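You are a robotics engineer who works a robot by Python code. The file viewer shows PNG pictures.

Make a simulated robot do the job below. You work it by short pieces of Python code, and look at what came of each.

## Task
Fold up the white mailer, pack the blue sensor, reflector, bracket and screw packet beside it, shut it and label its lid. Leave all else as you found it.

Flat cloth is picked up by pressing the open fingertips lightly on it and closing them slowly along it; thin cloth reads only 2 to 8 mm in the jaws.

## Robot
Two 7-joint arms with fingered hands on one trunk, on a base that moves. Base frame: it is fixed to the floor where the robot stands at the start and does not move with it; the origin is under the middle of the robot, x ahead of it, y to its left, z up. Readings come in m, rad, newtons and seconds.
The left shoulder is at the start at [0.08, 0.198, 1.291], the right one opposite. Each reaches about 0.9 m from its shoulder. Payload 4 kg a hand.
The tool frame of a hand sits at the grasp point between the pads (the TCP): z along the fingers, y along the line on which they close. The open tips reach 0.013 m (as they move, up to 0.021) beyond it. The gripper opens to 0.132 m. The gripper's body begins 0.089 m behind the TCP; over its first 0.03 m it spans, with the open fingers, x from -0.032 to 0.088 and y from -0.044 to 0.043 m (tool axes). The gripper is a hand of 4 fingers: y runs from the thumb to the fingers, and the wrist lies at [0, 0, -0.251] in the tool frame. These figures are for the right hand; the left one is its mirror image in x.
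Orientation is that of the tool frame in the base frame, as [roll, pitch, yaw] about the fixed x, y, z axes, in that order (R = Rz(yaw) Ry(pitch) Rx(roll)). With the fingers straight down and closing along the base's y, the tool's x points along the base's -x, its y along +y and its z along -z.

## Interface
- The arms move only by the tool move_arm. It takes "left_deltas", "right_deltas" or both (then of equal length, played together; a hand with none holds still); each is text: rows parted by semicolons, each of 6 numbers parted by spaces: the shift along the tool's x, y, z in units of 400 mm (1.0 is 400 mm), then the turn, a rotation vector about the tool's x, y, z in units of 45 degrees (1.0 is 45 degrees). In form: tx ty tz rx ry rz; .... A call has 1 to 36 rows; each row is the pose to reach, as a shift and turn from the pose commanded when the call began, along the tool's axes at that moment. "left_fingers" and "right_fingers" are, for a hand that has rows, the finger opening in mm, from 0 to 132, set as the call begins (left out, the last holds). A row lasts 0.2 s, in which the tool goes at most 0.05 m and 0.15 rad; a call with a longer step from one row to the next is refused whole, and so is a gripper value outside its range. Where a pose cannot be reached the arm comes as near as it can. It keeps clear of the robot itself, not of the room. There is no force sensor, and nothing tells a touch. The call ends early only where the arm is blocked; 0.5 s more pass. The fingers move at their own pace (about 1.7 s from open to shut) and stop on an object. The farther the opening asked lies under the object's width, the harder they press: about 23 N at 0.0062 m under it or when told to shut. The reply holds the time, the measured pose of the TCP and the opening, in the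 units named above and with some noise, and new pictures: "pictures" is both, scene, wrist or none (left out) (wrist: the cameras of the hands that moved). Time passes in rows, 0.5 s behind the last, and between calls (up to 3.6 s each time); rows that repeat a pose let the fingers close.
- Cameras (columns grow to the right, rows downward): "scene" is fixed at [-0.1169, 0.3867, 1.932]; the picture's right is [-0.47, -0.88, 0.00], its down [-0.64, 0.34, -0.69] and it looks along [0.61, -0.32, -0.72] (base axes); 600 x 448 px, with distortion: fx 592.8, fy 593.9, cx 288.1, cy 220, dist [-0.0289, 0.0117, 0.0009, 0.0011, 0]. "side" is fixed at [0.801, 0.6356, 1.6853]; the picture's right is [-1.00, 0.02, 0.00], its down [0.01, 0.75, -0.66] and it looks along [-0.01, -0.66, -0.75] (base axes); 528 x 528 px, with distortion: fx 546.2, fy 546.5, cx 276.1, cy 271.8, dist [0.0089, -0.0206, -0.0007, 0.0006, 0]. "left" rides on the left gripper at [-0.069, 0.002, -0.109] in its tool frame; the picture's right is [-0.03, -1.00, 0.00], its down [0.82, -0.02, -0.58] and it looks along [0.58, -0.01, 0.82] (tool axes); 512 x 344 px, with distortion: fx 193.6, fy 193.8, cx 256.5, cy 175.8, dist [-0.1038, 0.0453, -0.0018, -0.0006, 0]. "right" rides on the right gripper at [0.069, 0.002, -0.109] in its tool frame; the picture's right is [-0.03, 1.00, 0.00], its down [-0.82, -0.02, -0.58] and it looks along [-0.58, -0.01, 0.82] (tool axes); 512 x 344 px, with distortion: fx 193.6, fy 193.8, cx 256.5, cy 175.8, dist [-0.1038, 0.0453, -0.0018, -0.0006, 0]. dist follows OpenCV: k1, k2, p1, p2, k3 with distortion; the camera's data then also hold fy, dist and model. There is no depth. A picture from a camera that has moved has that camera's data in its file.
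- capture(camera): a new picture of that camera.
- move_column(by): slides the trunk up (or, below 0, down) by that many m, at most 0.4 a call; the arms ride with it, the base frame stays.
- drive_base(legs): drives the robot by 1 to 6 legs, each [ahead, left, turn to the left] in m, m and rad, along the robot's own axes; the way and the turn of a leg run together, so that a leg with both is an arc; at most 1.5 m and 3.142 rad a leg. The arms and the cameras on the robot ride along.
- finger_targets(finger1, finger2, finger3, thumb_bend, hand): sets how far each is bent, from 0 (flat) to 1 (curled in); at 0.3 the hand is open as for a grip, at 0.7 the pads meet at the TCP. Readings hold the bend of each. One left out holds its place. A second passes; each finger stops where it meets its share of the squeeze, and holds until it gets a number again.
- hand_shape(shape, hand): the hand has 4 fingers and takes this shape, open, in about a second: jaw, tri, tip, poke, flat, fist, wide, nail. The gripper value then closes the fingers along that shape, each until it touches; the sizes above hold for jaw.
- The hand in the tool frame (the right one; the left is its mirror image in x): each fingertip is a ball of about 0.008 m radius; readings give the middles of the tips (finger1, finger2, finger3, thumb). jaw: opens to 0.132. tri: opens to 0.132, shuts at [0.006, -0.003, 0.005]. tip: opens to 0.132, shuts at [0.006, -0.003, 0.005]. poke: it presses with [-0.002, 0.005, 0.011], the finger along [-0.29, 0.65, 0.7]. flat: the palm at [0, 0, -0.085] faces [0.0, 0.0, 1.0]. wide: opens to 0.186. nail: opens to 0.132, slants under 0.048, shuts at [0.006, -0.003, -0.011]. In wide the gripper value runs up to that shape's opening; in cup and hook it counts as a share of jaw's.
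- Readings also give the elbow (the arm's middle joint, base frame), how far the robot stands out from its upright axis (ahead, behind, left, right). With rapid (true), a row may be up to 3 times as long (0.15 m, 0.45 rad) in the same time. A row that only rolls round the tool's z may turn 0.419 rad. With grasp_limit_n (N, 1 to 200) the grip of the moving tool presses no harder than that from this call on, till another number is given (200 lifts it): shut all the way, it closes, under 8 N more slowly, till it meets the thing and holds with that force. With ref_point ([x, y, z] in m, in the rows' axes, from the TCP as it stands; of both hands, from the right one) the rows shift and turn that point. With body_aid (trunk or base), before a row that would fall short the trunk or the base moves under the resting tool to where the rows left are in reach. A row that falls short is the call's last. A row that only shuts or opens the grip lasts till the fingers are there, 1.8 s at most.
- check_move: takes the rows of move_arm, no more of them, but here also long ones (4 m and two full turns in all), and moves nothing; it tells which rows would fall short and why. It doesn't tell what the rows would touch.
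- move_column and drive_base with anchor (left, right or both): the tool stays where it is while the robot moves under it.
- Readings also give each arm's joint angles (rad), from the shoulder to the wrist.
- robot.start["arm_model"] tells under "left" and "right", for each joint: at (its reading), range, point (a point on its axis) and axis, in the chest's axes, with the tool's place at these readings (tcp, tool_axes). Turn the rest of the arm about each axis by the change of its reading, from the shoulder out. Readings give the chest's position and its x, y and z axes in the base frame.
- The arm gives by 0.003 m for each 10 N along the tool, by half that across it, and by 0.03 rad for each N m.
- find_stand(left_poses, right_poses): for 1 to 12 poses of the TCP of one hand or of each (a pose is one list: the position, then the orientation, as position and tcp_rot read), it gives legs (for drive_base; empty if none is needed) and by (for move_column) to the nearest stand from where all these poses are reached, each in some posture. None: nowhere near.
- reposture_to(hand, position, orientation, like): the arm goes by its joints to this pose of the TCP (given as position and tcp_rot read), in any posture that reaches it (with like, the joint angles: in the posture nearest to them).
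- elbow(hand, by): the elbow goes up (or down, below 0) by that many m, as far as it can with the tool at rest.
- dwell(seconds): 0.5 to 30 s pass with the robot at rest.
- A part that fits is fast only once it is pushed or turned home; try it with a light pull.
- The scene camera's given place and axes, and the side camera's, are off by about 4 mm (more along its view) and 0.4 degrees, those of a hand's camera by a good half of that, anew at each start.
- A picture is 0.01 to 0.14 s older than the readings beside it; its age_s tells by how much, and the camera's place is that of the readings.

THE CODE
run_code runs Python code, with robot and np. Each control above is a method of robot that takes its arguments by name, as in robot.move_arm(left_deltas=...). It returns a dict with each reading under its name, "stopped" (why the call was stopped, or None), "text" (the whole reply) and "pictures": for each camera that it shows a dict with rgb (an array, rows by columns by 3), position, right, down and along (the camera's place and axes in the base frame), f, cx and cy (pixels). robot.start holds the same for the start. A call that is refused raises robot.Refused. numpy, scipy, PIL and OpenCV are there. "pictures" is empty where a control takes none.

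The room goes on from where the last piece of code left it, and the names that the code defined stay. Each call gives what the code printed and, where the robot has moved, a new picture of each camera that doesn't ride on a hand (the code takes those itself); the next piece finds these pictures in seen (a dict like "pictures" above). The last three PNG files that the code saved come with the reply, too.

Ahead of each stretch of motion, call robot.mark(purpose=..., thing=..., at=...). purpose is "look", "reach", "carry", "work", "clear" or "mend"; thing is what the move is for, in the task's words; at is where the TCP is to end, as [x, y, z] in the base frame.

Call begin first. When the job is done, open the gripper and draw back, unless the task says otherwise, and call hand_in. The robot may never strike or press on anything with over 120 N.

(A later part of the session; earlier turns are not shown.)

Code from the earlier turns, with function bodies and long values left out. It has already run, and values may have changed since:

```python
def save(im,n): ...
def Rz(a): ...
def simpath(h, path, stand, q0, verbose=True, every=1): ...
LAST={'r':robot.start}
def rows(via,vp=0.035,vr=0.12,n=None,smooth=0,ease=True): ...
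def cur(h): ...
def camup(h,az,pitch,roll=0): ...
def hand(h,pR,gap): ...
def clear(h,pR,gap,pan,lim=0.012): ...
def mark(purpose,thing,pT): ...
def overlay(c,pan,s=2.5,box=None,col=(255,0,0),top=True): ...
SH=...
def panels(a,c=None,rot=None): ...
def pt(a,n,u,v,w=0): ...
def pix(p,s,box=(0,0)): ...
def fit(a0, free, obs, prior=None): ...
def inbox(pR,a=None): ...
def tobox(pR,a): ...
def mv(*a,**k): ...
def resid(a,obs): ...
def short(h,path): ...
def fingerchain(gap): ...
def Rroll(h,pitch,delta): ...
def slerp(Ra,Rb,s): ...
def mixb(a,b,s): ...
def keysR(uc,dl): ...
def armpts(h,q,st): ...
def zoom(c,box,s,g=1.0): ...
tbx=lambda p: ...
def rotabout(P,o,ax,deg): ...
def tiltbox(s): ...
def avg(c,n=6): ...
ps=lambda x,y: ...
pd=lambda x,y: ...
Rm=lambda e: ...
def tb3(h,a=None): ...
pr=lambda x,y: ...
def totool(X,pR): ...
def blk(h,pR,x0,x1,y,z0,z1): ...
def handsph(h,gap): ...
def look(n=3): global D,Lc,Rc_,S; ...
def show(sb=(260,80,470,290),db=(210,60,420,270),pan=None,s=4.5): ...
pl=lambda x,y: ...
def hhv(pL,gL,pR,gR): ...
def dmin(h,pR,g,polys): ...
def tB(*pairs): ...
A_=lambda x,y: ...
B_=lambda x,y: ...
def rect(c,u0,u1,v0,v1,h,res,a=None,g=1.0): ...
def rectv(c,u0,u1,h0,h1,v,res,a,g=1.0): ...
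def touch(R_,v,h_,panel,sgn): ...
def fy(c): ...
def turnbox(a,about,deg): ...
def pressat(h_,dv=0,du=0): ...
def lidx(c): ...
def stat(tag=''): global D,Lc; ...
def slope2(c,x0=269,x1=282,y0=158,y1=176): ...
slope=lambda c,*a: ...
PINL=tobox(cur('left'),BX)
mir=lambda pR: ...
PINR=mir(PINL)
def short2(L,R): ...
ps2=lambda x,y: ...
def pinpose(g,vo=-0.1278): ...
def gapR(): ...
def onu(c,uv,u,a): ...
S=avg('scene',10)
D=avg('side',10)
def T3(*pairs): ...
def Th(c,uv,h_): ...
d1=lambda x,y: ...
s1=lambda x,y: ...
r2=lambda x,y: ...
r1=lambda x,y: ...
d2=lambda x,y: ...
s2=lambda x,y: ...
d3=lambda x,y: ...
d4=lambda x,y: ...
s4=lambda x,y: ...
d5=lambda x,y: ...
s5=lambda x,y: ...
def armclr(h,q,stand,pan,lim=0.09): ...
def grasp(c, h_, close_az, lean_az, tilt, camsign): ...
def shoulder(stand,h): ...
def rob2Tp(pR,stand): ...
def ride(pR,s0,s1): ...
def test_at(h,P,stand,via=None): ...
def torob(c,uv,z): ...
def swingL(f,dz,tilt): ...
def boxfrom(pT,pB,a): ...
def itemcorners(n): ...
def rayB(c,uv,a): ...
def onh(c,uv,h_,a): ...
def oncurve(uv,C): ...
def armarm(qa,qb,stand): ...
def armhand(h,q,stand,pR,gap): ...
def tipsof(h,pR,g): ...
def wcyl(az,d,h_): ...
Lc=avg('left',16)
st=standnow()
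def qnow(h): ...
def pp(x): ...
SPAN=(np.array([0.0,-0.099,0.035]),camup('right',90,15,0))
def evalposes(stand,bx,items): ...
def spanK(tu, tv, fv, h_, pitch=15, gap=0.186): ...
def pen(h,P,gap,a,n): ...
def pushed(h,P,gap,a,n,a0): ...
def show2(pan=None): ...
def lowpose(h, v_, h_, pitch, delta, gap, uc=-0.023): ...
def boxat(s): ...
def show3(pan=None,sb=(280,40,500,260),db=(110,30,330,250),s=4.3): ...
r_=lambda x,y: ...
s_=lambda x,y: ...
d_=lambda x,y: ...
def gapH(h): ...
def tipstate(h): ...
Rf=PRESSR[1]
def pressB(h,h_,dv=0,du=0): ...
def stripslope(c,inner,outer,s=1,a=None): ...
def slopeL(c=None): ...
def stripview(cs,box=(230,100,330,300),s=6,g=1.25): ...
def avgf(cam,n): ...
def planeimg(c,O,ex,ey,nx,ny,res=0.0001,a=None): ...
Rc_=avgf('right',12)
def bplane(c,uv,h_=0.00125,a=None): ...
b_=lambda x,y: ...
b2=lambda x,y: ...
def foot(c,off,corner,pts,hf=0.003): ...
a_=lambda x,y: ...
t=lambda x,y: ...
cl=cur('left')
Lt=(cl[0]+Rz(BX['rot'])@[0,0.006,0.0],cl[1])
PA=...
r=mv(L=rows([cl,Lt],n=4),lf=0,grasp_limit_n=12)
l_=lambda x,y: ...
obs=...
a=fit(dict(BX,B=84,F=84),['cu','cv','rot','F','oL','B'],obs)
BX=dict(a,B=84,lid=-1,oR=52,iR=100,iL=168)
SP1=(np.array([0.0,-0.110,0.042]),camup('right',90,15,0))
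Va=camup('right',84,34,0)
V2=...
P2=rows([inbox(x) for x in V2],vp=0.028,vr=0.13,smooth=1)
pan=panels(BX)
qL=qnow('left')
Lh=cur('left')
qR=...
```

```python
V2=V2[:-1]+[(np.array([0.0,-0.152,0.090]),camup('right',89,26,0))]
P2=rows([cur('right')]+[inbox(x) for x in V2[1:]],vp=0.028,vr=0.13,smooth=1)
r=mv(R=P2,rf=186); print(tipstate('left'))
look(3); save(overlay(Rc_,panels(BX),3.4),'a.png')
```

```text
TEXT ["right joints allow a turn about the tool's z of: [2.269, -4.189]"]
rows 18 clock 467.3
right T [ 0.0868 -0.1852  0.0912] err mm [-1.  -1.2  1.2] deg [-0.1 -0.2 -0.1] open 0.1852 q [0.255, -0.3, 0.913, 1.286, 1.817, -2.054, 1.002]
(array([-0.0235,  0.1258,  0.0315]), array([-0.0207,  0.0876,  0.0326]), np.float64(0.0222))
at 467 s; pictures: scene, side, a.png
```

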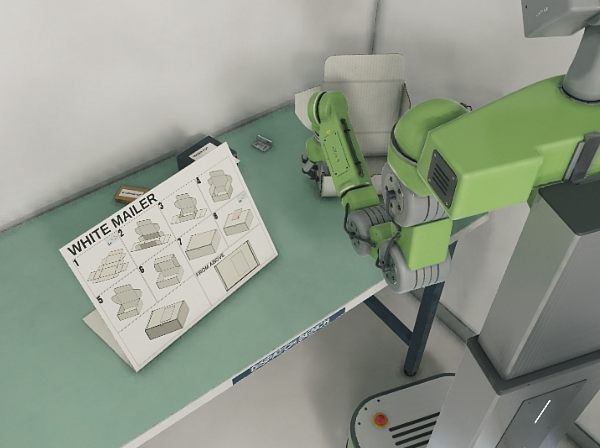

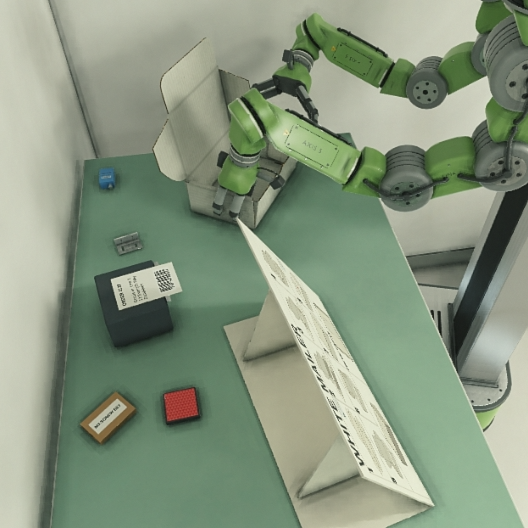

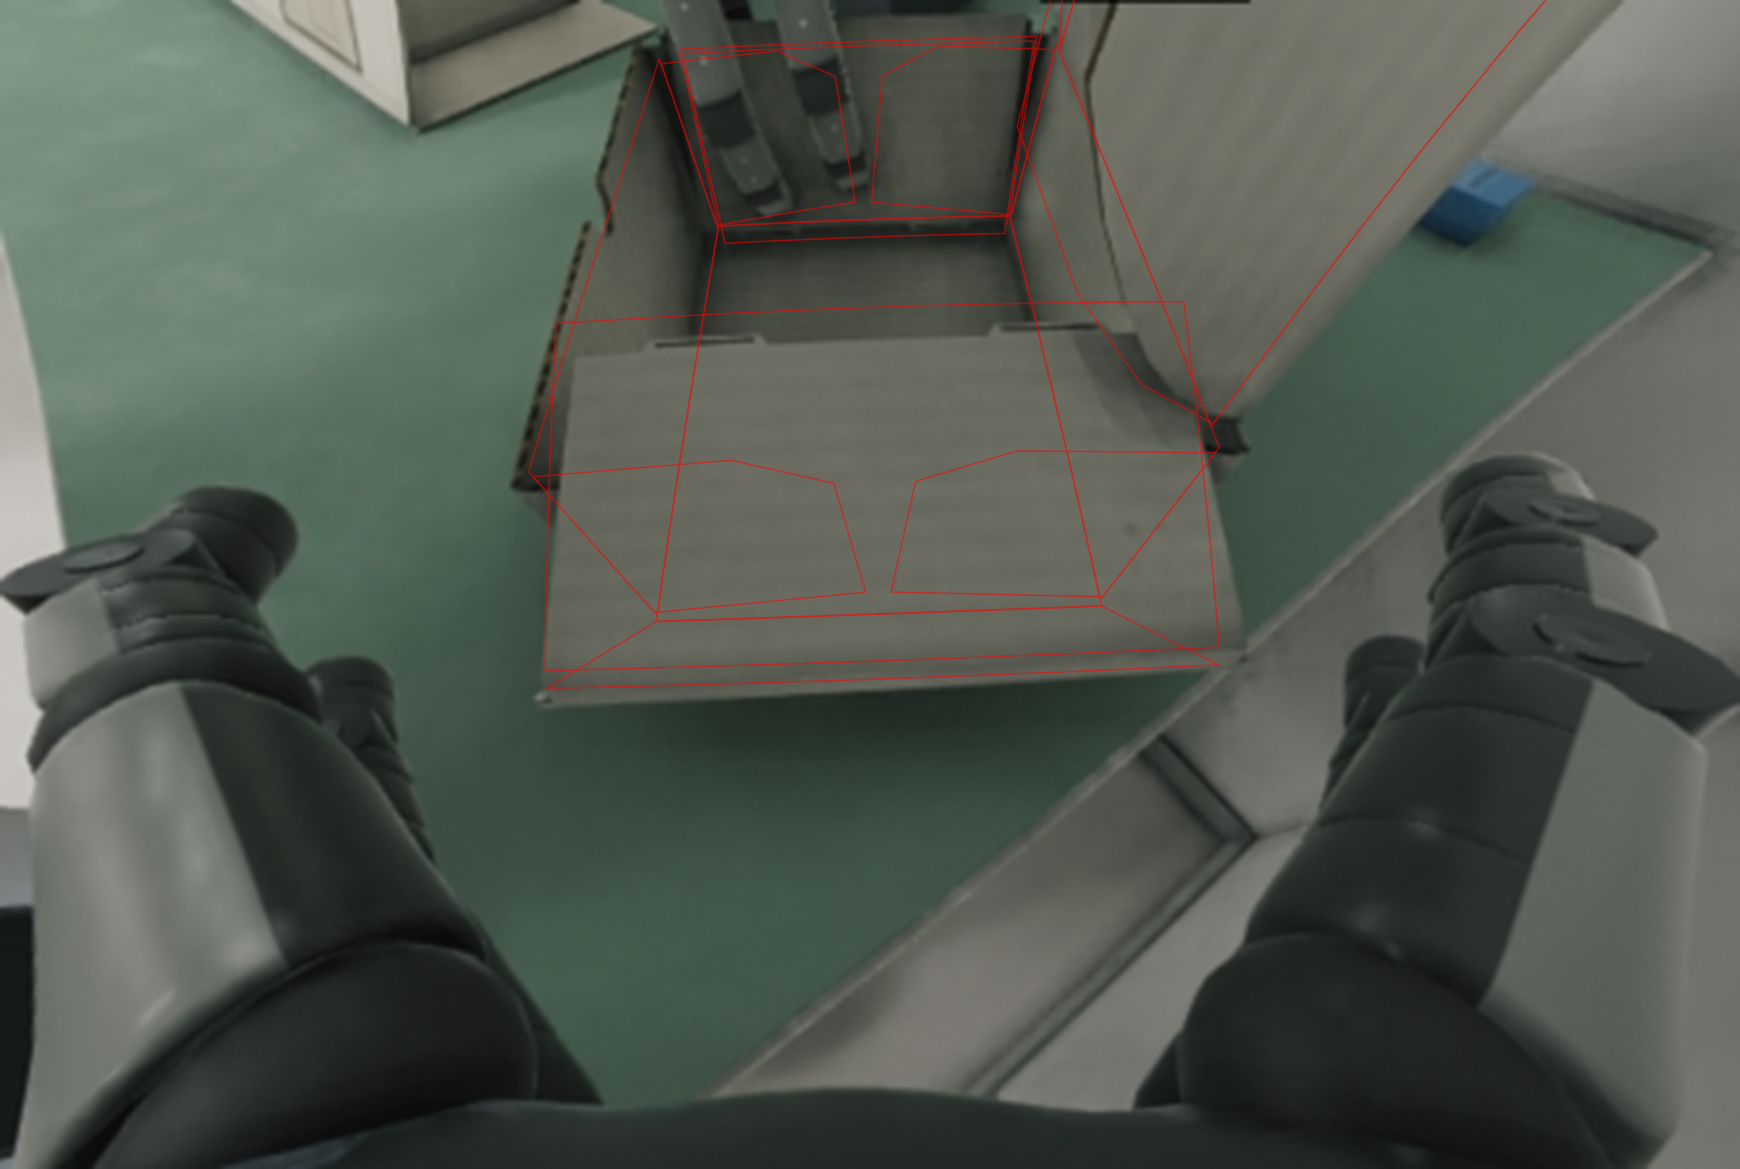

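```python
r_=lambda x,y:pix((x,y),3.4)
obs2=obs+[(Rc_,r_(518,487),'F',(-0.156,-0.115)),(Rc_,r_(642,48),'F',(-0.156,0.115)),(Rc_,r_(1243,450),'B',(0.156,-0.115)),(Rc_,r_(540,700),'oR',(-0.0775,-0.197)),(Rc_,r_(1243,660),'oR',(0.0775,-0.197)),
(Rc_,r_(575,357),'iR',(-0.071,-0.282)),(Rc_,r_(1135,335),'iR',(0.071,-0.282)),(Rc_,r_(1028,17),'iL',(0.075,0.204)),(Rc_,r_(1050,32),'B',(0.156,0.115)),(Rc_,r_(697,300),'base',(-0.0763,0.1,0.001),(-0.0763,-0.1,0.001)),(Rc_,r_(1025,300),'base',(0.0763,0.1,0.001),(0.0763,-0.1,0.001))]
a=fit(BX,['cu','cv','rot','F','oL','B','oR','iR','rx','ry','dz'],obs2); print([x[2] for x in resid(a,obs2)]); print(Rz(-BX['rot'])@[a['cu']-BX['cu'],a['cv']-BX['cv'],0])
print([np.round(pt(a,'base',*c),4) for c in SH['base']])
```

```text
{'cu': (0.176, 0.0006), 'cv': (-0.0617, 0.0006), 'rot': (-35.6316, 0.1985), 'F': (83.5746, 0.6861), 'oL': (87.3713, 1.0003), 'B': (81.9198, 0.9401), 'oR': (52.8099, 0.785), 'iR': (113.7798, 1.2501), 'rx': (0.7874, 0.2639), 'ry': (-0.1276, 0.3457), 'dz': (0.0039, 0.0006)} rms 0.92 max 2.49
[np.float64(1.7), np.float64(3.4), np.float64(0.6), np.float64(2.0), np.float64(1.0), np.float64(1.3), np.float64(2.8), np.float64(2.3), np.float64(0.8), np.float64(2.9), np.float64(1.4), np.float64(3.8), np.float64(2.1), np.float64(3.5), np.float64(2.0), np.float64(2.6), np.float64(0.3), np.float64(0.6)]
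[-0.0021 -0.0012  0.    ]
[array([ 0.0446, -0.112 ,  0.0021]), array([ 0.1706, -0.2023,  0.0024]), array([ 0.3075, -0.0113,  0.0057]), array([0.1815, 0.079 , 0.0053])]
at 467 s; pictures: none, as the robot has not moved
```

```python
import inspect
print(LAST['r']['text'][:1800])
print(BX)
print(a)
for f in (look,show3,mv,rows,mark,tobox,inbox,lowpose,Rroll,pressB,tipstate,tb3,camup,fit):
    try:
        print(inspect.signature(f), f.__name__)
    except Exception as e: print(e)
look(3)
show3(None) if False else None
```

```text
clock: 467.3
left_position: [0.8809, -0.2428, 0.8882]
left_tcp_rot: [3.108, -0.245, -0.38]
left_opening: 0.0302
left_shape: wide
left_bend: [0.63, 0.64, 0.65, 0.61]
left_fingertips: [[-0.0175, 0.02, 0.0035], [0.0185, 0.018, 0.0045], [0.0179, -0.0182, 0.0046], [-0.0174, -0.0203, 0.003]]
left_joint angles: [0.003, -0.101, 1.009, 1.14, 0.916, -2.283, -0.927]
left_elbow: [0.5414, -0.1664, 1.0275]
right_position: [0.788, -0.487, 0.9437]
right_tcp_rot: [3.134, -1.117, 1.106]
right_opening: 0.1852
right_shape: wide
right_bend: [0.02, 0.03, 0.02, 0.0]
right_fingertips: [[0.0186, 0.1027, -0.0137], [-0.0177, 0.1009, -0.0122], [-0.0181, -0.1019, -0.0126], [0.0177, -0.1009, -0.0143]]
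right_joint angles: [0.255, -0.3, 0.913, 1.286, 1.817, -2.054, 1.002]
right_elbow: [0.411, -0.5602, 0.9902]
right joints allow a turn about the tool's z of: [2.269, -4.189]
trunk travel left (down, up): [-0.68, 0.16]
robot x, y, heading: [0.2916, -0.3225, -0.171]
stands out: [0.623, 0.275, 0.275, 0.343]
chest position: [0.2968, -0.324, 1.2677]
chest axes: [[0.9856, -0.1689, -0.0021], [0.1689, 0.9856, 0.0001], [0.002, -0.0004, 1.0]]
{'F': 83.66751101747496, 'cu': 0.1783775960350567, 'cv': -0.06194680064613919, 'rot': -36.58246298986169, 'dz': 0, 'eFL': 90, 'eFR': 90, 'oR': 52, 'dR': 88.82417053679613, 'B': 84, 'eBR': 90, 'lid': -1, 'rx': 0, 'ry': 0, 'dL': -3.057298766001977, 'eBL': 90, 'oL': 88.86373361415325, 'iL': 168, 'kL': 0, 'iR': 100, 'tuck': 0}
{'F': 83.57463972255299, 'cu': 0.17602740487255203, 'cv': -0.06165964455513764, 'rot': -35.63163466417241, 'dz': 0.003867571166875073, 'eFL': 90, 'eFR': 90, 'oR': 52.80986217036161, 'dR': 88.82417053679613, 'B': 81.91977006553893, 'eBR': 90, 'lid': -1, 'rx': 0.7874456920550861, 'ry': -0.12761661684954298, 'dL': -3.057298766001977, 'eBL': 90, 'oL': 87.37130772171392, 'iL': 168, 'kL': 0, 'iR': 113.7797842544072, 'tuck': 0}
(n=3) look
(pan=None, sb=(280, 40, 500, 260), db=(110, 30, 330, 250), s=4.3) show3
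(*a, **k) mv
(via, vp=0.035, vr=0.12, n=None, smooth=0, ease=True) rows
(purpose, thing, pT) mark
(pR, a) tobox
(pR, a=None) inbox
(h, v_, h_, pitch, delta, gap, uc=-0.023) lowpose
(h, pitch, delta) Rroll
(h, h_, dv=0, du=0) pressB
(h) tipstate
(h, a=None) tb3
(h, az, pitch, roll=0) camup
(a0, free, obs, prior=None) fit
at 467 s; pictures: none, as the robot has not moved
```

```python
show3()
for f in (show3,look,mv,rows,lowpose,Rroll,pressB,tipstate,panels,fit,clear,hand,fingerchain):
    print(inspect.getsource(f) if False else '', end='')
print(SP1, PINL, PINR)
```

```text
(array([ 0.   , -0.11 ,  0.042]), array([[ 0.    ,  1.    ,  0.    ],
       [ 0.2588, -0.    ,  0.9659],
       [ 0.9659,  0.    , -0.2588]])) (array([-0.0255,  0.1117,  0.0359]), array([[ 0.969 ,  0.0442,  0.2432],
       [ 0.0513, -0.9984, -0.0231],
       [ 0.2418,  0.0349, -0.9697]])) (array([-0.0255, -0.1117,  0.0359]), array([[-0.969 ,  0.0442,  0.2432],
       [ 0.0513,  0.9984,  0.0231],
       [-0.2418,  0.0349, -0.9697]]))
at 467 s; pictures: a.png, b.png
```

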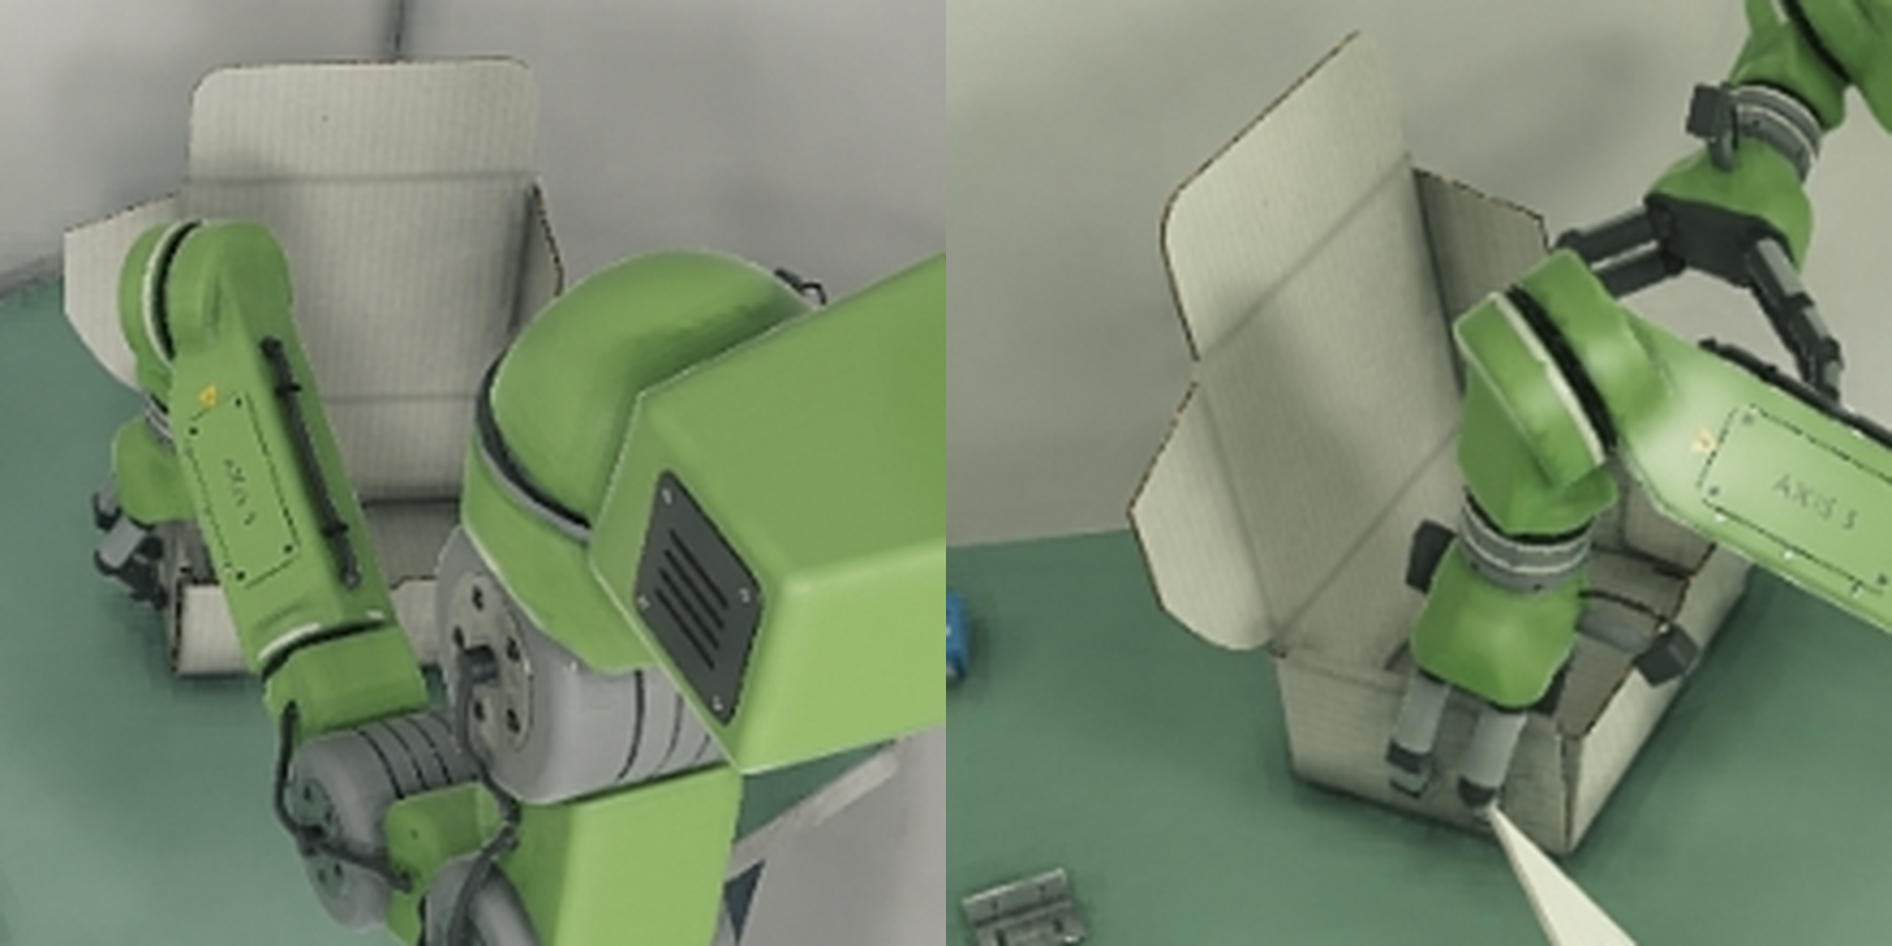

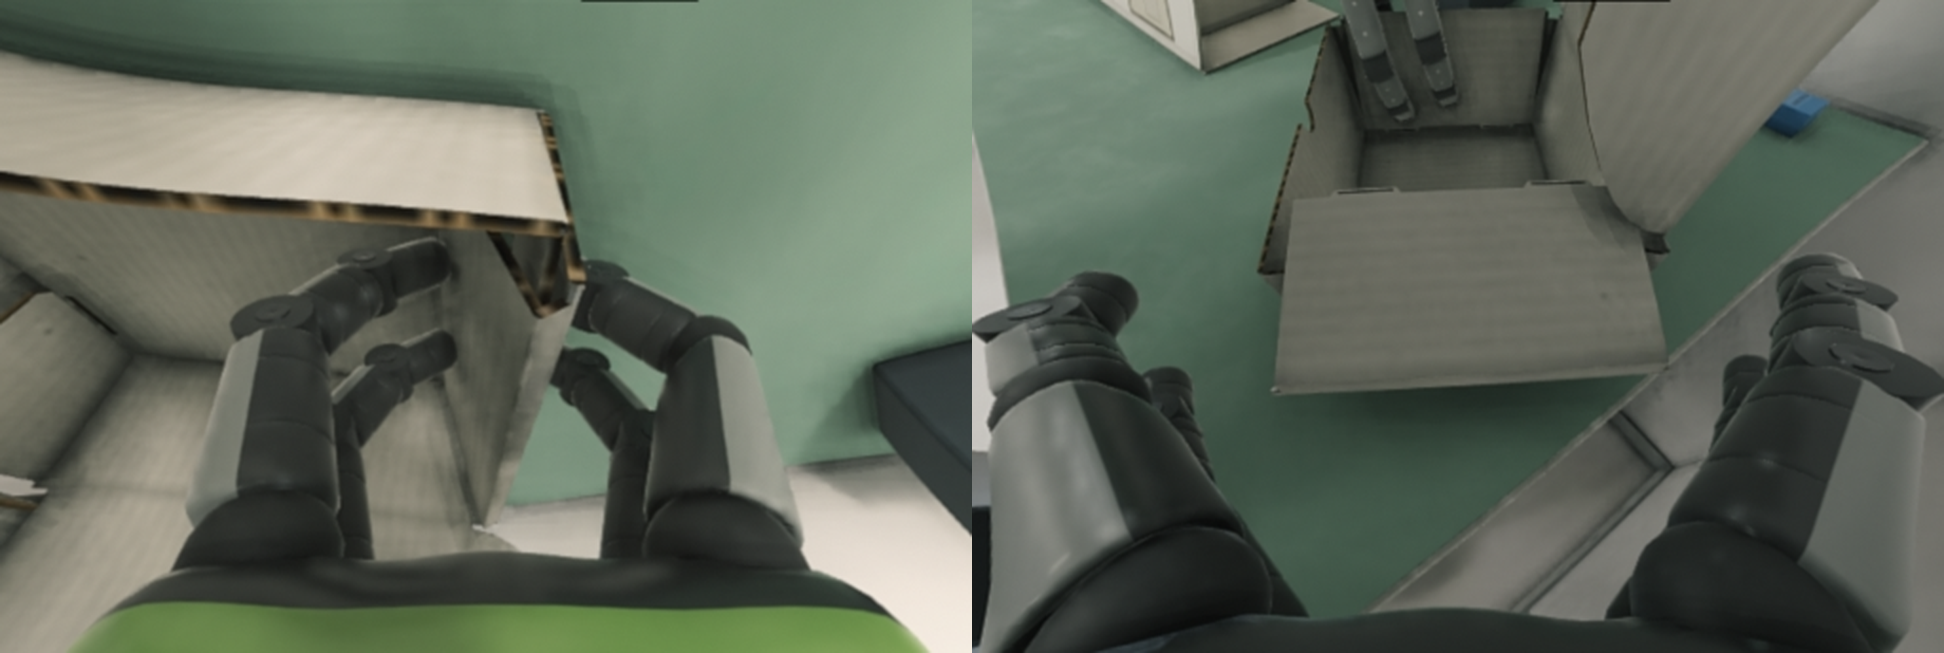

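```python
import dis
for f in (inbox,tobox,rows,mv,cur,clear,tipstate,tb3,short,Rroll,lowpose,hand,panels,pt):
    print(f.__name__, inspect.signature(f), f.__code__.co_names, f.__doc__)
cR=cur('right'); cL=cur('left')
print(tobox(cR,a)); print(tobox(cL,a))
print(tb3('left',a)); print(tb3('right',a))
r_=rows([cR,inbox(SP1,a)])
print(len(r_), r_[0][0], cR[0], r_[-1][0])
```

```text
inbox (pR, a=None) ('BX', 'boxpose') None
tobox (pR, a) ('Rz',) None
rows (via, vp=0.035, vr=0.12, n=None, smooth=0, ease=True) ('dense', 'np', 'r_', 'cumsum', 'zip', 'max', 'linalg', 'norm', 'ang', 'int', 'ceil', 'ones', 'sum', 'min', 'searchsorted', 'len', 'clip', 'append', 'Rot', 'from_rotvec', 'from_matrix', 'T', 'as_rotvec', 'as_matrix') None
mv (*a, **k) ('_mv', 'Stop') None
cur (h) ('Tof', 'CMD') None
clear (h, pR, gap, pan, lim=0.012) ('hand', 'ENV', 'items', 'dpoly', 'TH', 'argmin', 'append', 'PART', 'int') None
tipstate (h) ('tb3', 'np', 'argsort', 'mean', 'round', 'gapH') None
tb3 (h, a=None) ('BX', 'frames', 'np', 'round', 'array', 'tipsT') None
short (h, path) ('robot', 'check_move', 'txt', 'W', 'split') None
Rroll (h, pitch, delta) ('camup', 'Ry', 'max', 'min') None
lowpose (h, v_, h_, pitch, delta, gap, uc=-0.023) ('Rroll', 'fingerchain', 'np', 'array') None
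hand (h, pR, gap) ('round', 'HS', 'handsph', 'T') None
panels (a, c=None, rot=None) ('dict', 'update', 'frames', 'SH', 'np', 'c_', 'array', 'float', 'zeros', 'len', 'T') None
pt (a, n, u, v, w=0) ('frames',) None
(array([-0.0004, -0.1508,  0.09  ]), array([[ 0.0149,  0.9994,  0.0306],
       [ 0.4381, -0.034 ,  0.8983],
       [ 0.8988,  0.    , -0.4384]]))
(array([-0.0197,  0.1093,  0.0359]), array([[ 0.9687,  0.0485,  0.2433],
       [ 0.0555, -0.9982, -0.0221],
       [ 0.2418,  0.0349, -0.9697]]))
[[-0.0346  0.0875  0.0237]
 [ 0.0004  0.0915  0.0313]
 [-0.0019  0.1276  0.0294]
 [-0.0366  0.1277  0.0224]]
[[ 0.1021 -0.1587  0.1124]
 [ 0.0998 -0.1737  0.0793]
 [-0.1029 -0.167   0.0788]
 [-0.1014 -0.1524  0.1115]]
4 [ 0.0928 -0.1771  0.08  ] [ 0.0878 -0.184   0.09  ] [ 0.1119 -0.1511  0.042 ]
at 467 s; pictures: none, as the robot has not moved
```

```python
BX=dict(a); BX.update(dz=0,rx=0,ry=0)
cR=cur('right'); cL=cur('left')
v1=inbox((np.array([0,-0.143,0.052]),camup('right',90,20,0)))
sp=inbox(SP1)
PR=rows([cR,v1,sp],n=6,smooth=1)
PL=rows([cL,(cL[0]+np.array([0,0,-0.004]),cL[1])],n=len(PR))
print(short2(PL,PR))
pan=panels(BX)
for p in PR: print(np.round(tobox(p,BX)[0],3), clear('right',p,0.186,pan,0.012))
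```

```text
every row is in reach
left fingertips at the last pose, as now bent (base frame): [[0.858, -0.255, 0.877], [0.892, -0.266, 0.886], [0.905, -0.233, 0.885], [0.873, -0.218, 0.877]]
right fingertips at the last pose, as now bent (base frame): [[0.894, -0.499, 0.916], [0.89, -0.506, 0.881], [0.705, -0.422, 0.881], [0.71, -0.414, 0.916]]
[-0.    -0.149  0.082] []
[-0.    -0.146  0.066] ['oR/fing 10']
[-0.    -0.14   0.051] ['oR/fing 8', 'iR/fing 4']
[ 0.    -0.124  0.046] ['oR/fing 3', 'iR/fing -4']
[ 0.    -0.115  0.043] ['F/dist 9', 'B/dist 8', 'eFR/dist 9', 'eBR/dist 8', 'oR/fing 0', 'iR/fing -9']
[-0.    -0.11   0.042] ['F/dist 7', 'B/dist 5', 'eFR/dist 7', 'eBR/dist 5', 'oR/fing -2', 'iR/fing -9']
at 467 s; pictures: scene, side
```

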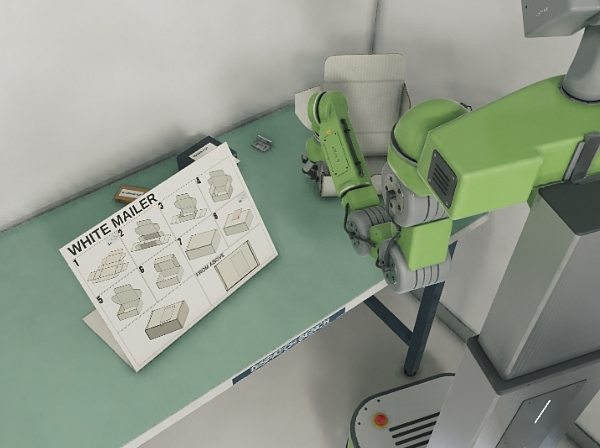

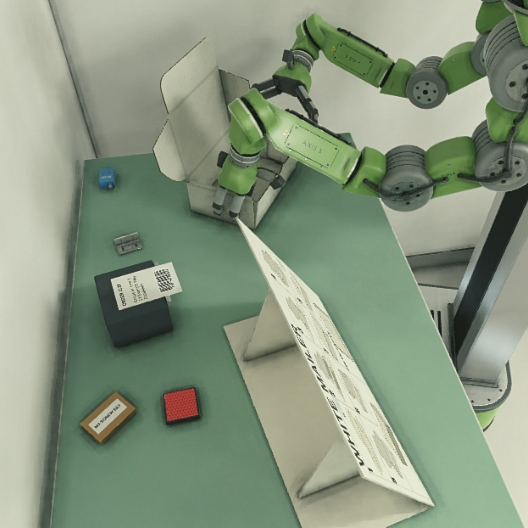

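```python
mark('mend','white mailer: stand the front and back walls upright',sp[0])
mv(L=PL,R=PR)
mv(R=[sp]*2,rf=0)
print(tb3('right')); print(tb3('left'))
look(3); show3()
```

```text
TEXT ["left joints allow a turn about the tool's z of: [2.269, -4.189]", "right joints allow a turn about the tool's z of: [2.793, -3.665]"]
rows 6 clock 469.0
left T [0.2223 0.0362 0.0334] err mm [-1.4 -2.4  1.5] deg [ 0.  -0.2 -0. ] open 0.0298 q [0.003, -0.099, 0.997, 1.141, 0.906, -2.267, -0.937]
right T [ 0.1114 -0.1549  0.0473] err mm [-0.6 -3.8  5.3] deg [-0.8 -1.4 -0.6] open 0.1852 q [0.199, -0.208, 0.717, 1.15, 1.88, -1.829, 0.656]
TEXT ["right joints allow a turn about the tool's z of: [2.793, -3.665]"]
rows 2 clock 469.9
right T [ 0.1115 -0.1543  0.0487] err mm [-0.4 -3.2  6.7] deg [-1.  -1.4 -0.7] open 0.1793 q [0.199, -0.208, 0.719, 1.152, 1.878, -1.829, 0.656]
[[ 0.0952 -0.1165  0.0709]
 [ 0.0983 -0.1278  0.0363]
 [-0.0891 -0.1221  0.0302]
 [-0.1001 -0.1212  0.067 ]]
[[-0.0342  0.0859  0.0263]
 [ 0.0008  0.0899  0.034 ]
 [-0.0015  0.126   0.0326]
 [-0.0358  0.1255  0.0245]]
at 470 s; pictures: scene, side, a.png, b.png
```

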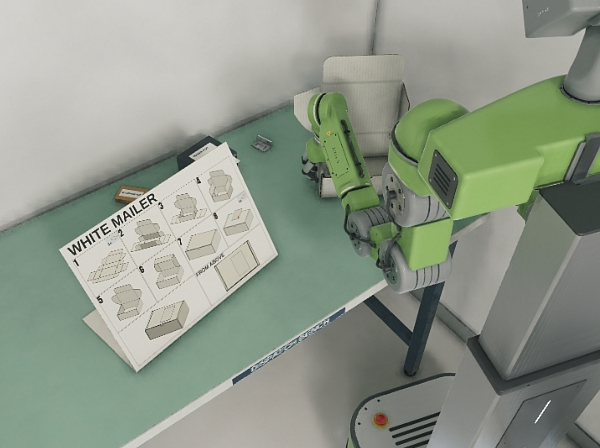

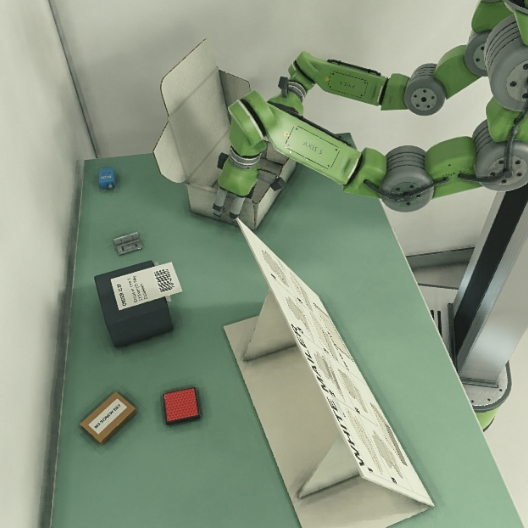

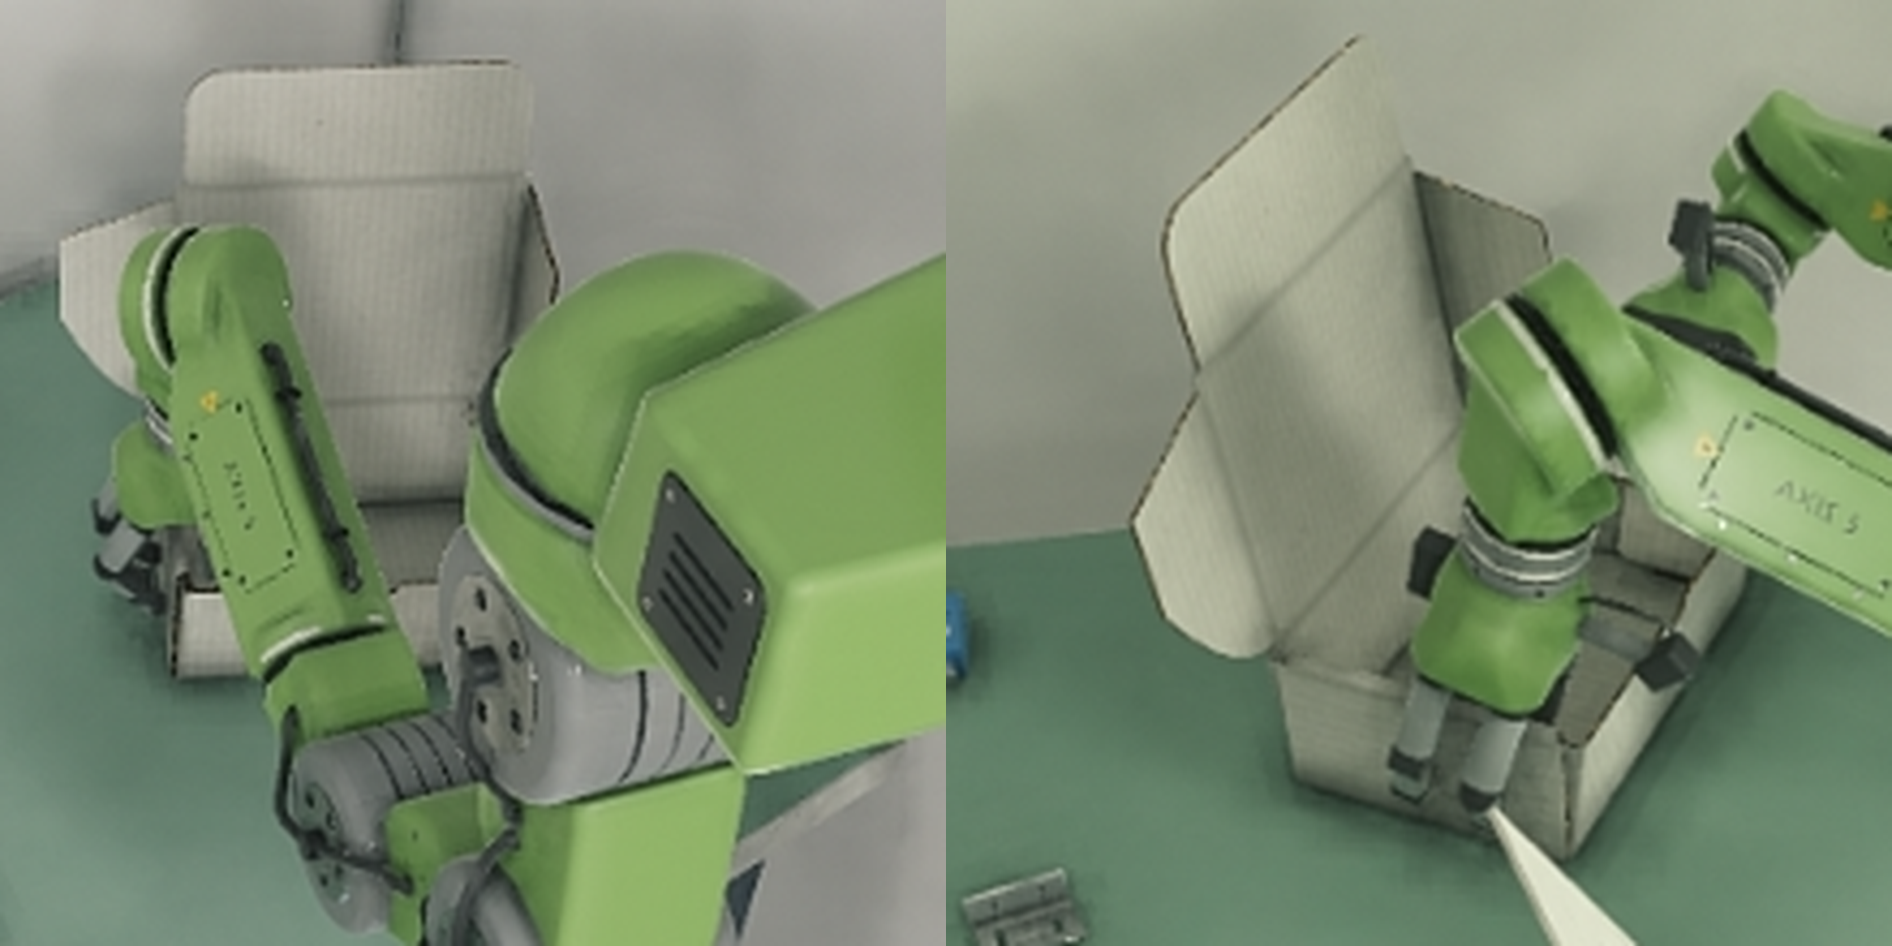

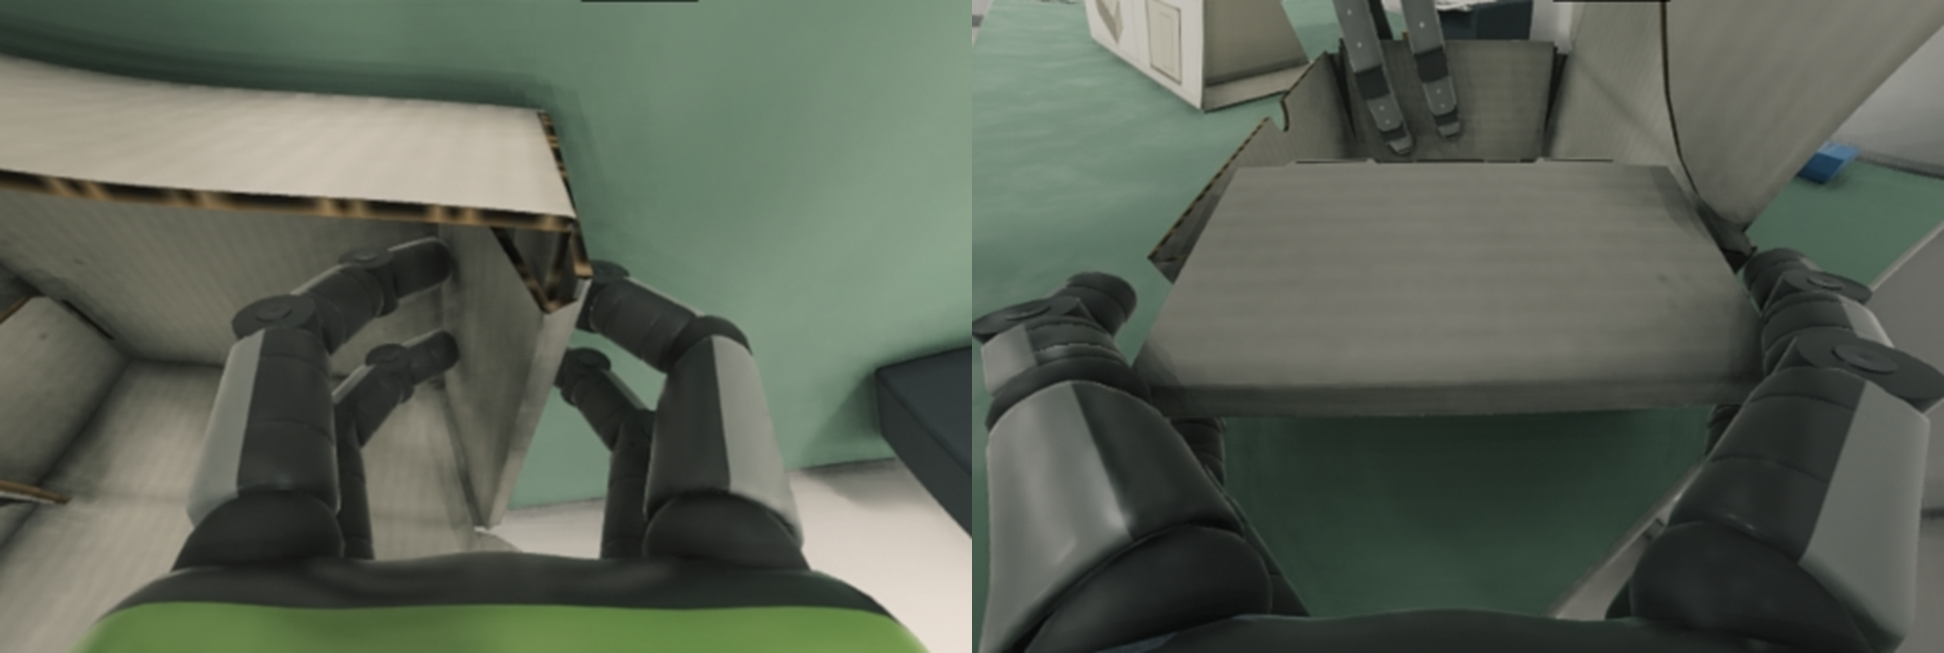

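```python
cR=cur('right')
sp2=inbox((np.array([0,-0.101,0.054]),camup('right',90,15,0)))
mid=inbox((np.array([0,-0.109,0.051]),camup('right',90,15,0)))
PR=rows([cR,mid,sp2],n=4,smooth=1)
mv(R=PR,rf=0)
print(tb3('right')); print(tb3('left'))
look(3); show3()
```

```text
TEXT ["right joints allow a turn about the tool's z of: [2.443, -3.84]"]
rows 4 clock 471.2
right T [ 0.1137 -0.147   0.0554] err mm [-3.5 -3.2  1.4] deg [-0.2 -0.4 -0.6] open 0.1752 q [0.176, -0.218, 0.735, 1.166, 1.869, -1.815, 0.695]
[[ 0.0938 -0.1101  0.0762]
 [ 0.0941 -0.1188  0.0413]
 [-0.0919 -0.1149  0.0389]
 [-0.0983 -0.1106  0.0748]]
[[-0.0354  0.0917  0.0259]
 [-0.0008  0.0957  0.0354]
 [-0.0025  0.1305  0.0333]
 [-0.0376  0.1302  0.0244]]
at 471 s; pictures: scene, side, a.png, b.png
```

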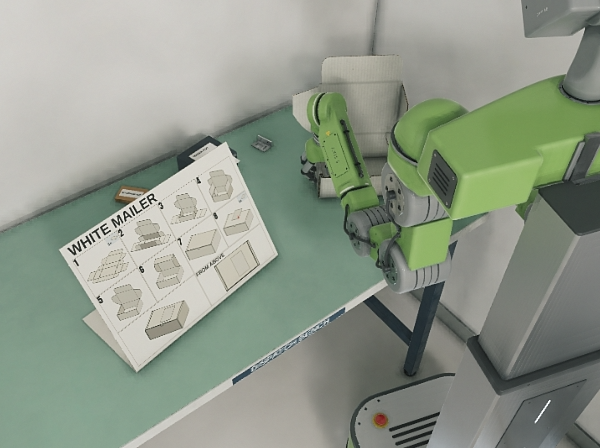

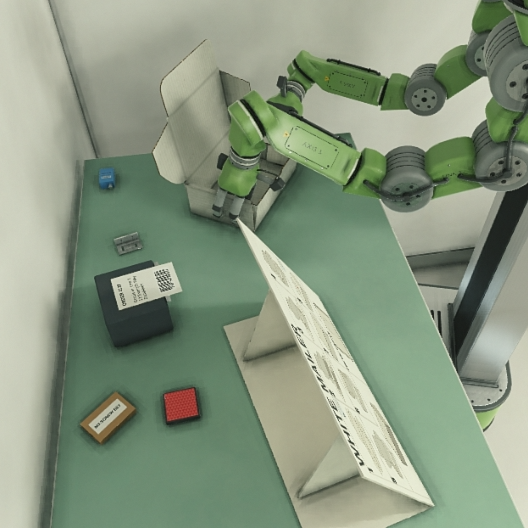

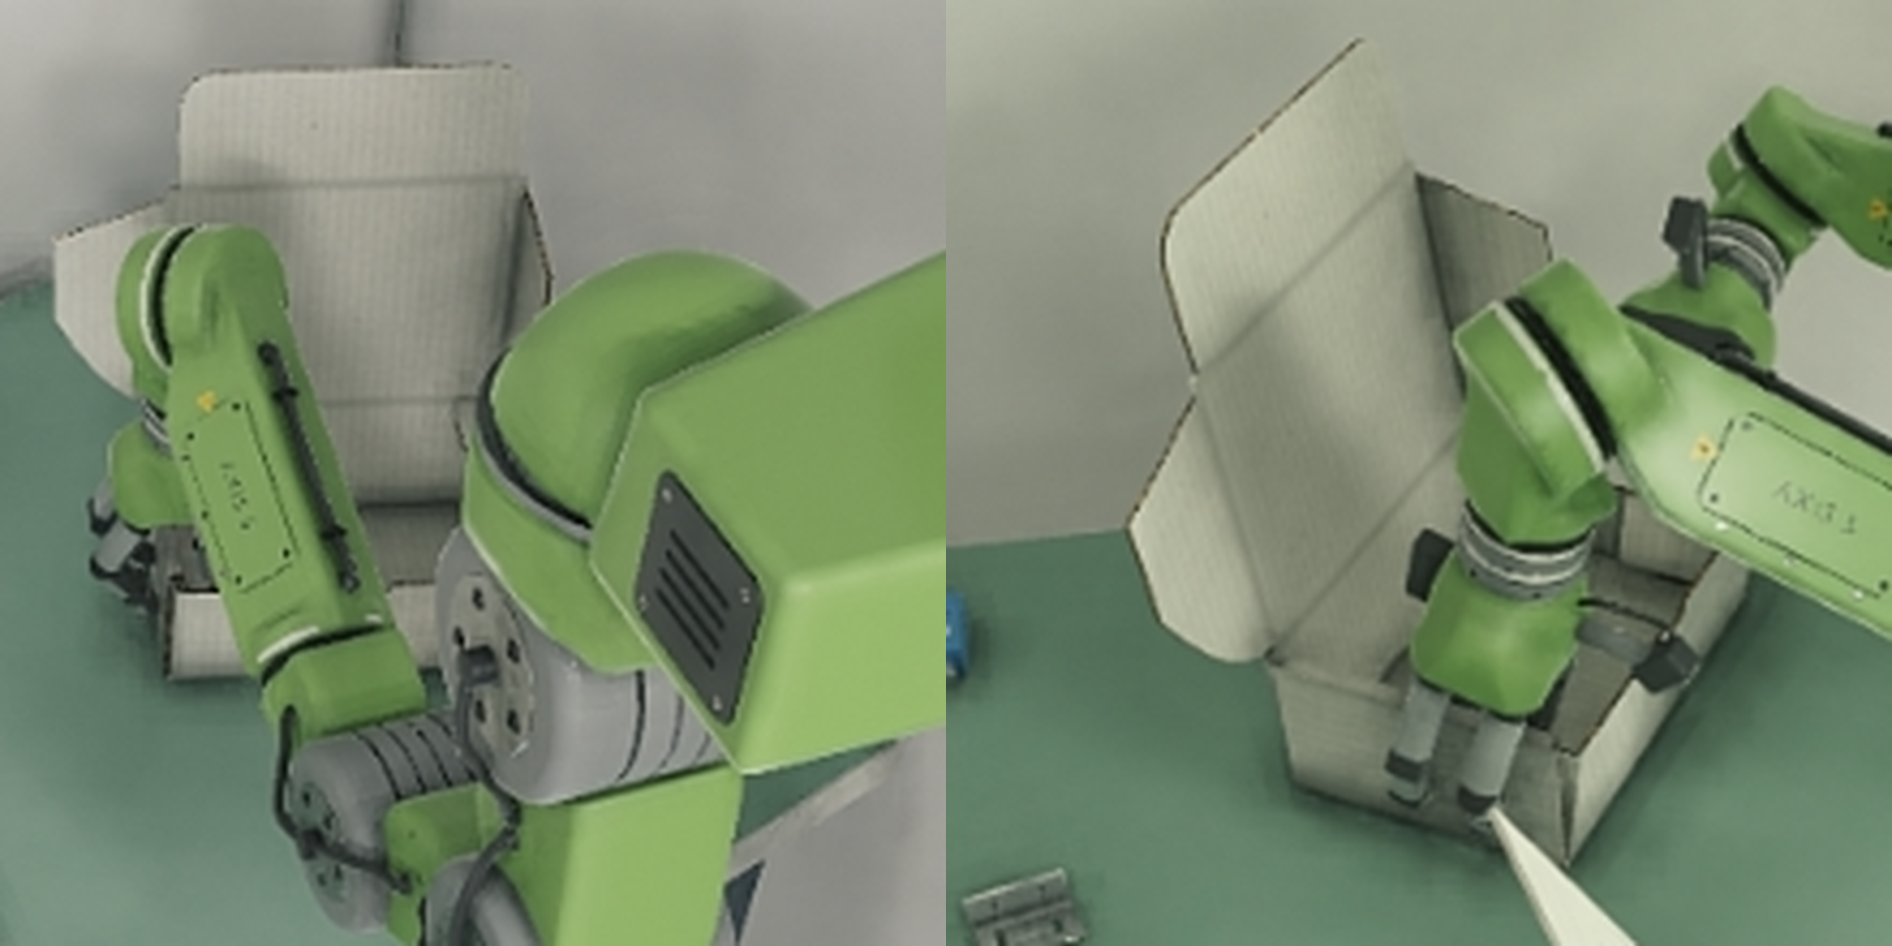

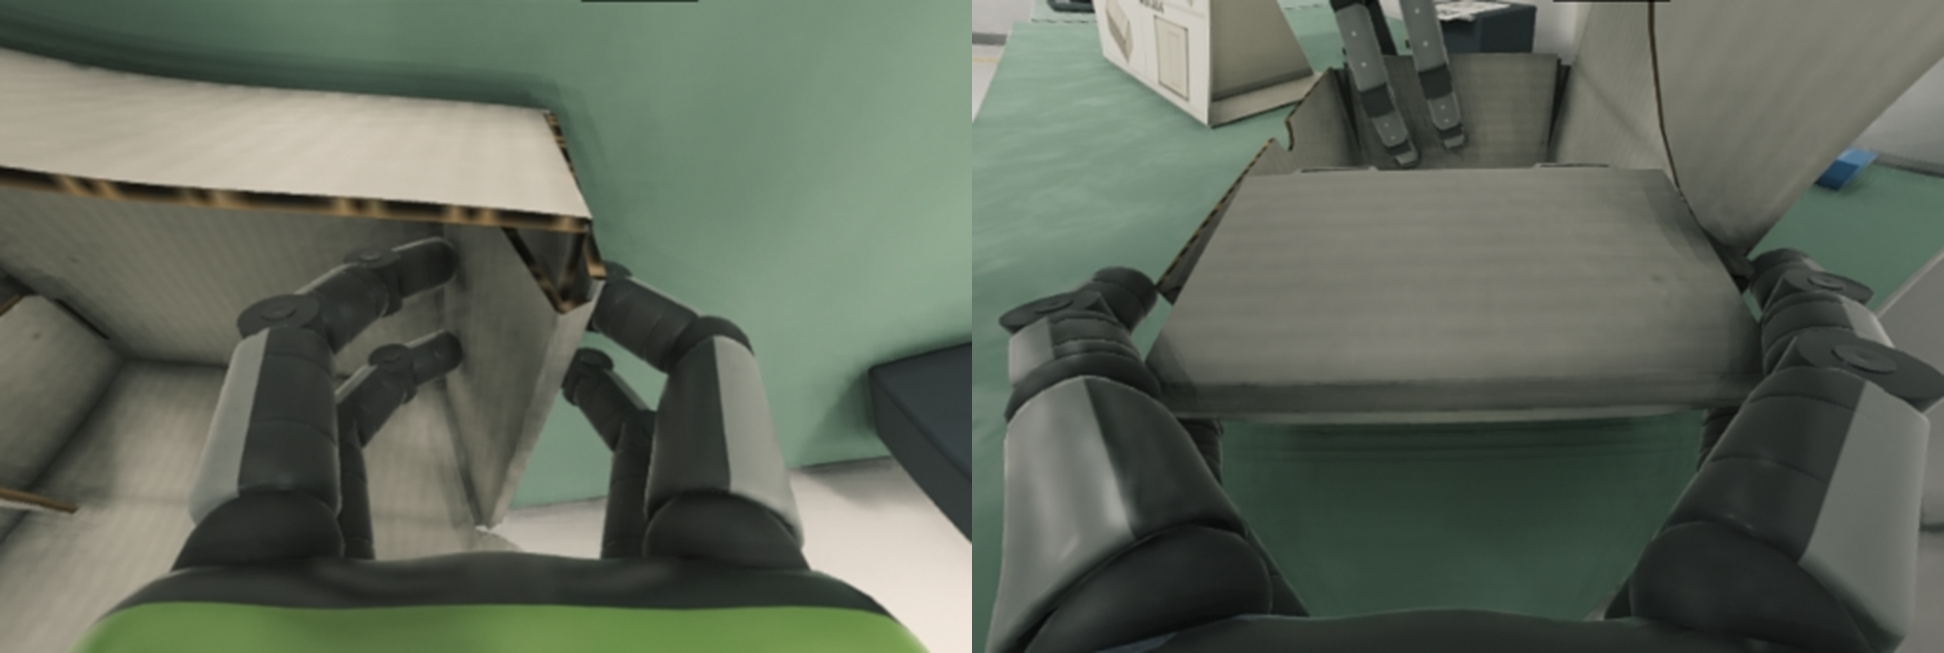

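```python
print([ (o[0] if isinstance(o[0],str) else 'cam',)+tuple(o[1:]) for o in obs])
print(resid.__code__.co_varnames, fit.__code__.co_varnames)
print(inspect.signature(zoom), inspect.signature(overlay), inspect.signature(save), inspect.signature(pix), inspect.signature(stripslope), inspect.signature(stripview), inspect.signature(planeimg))
print(S is seen['scene'], S.keys())
show3(panels(BX))
```

```text
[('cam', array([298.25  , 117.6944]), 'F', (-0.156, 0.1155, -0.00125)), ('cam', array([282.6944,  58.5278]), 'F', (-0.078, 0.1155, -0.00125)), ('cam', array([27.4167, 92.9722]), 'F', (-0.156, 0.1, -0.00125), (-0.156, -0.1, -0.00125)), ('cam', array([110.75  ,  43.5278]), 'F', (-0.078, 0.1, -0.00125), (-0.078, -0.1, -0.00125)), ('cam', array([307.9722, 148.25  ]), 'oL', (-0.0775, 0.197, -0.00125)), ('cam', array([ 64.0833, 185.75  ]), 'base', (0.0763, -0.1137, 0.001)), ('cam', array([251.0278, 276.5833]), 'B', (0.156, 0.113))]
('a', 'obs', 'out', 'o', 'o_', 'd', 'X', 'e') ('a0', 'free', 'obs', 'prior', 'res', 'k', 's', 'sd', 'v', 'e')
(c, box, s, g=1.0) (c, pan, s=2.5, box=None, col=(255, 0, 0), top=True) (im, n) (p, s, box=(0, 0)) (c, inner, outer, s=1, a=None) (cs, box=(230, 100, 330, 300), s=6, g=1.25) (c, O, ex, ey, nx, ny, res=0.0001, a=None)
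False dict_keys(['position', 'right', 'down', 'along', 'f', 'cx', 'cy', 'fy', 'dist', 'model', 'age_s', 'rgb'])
at 471 s; pictures: a.png, b.png
```

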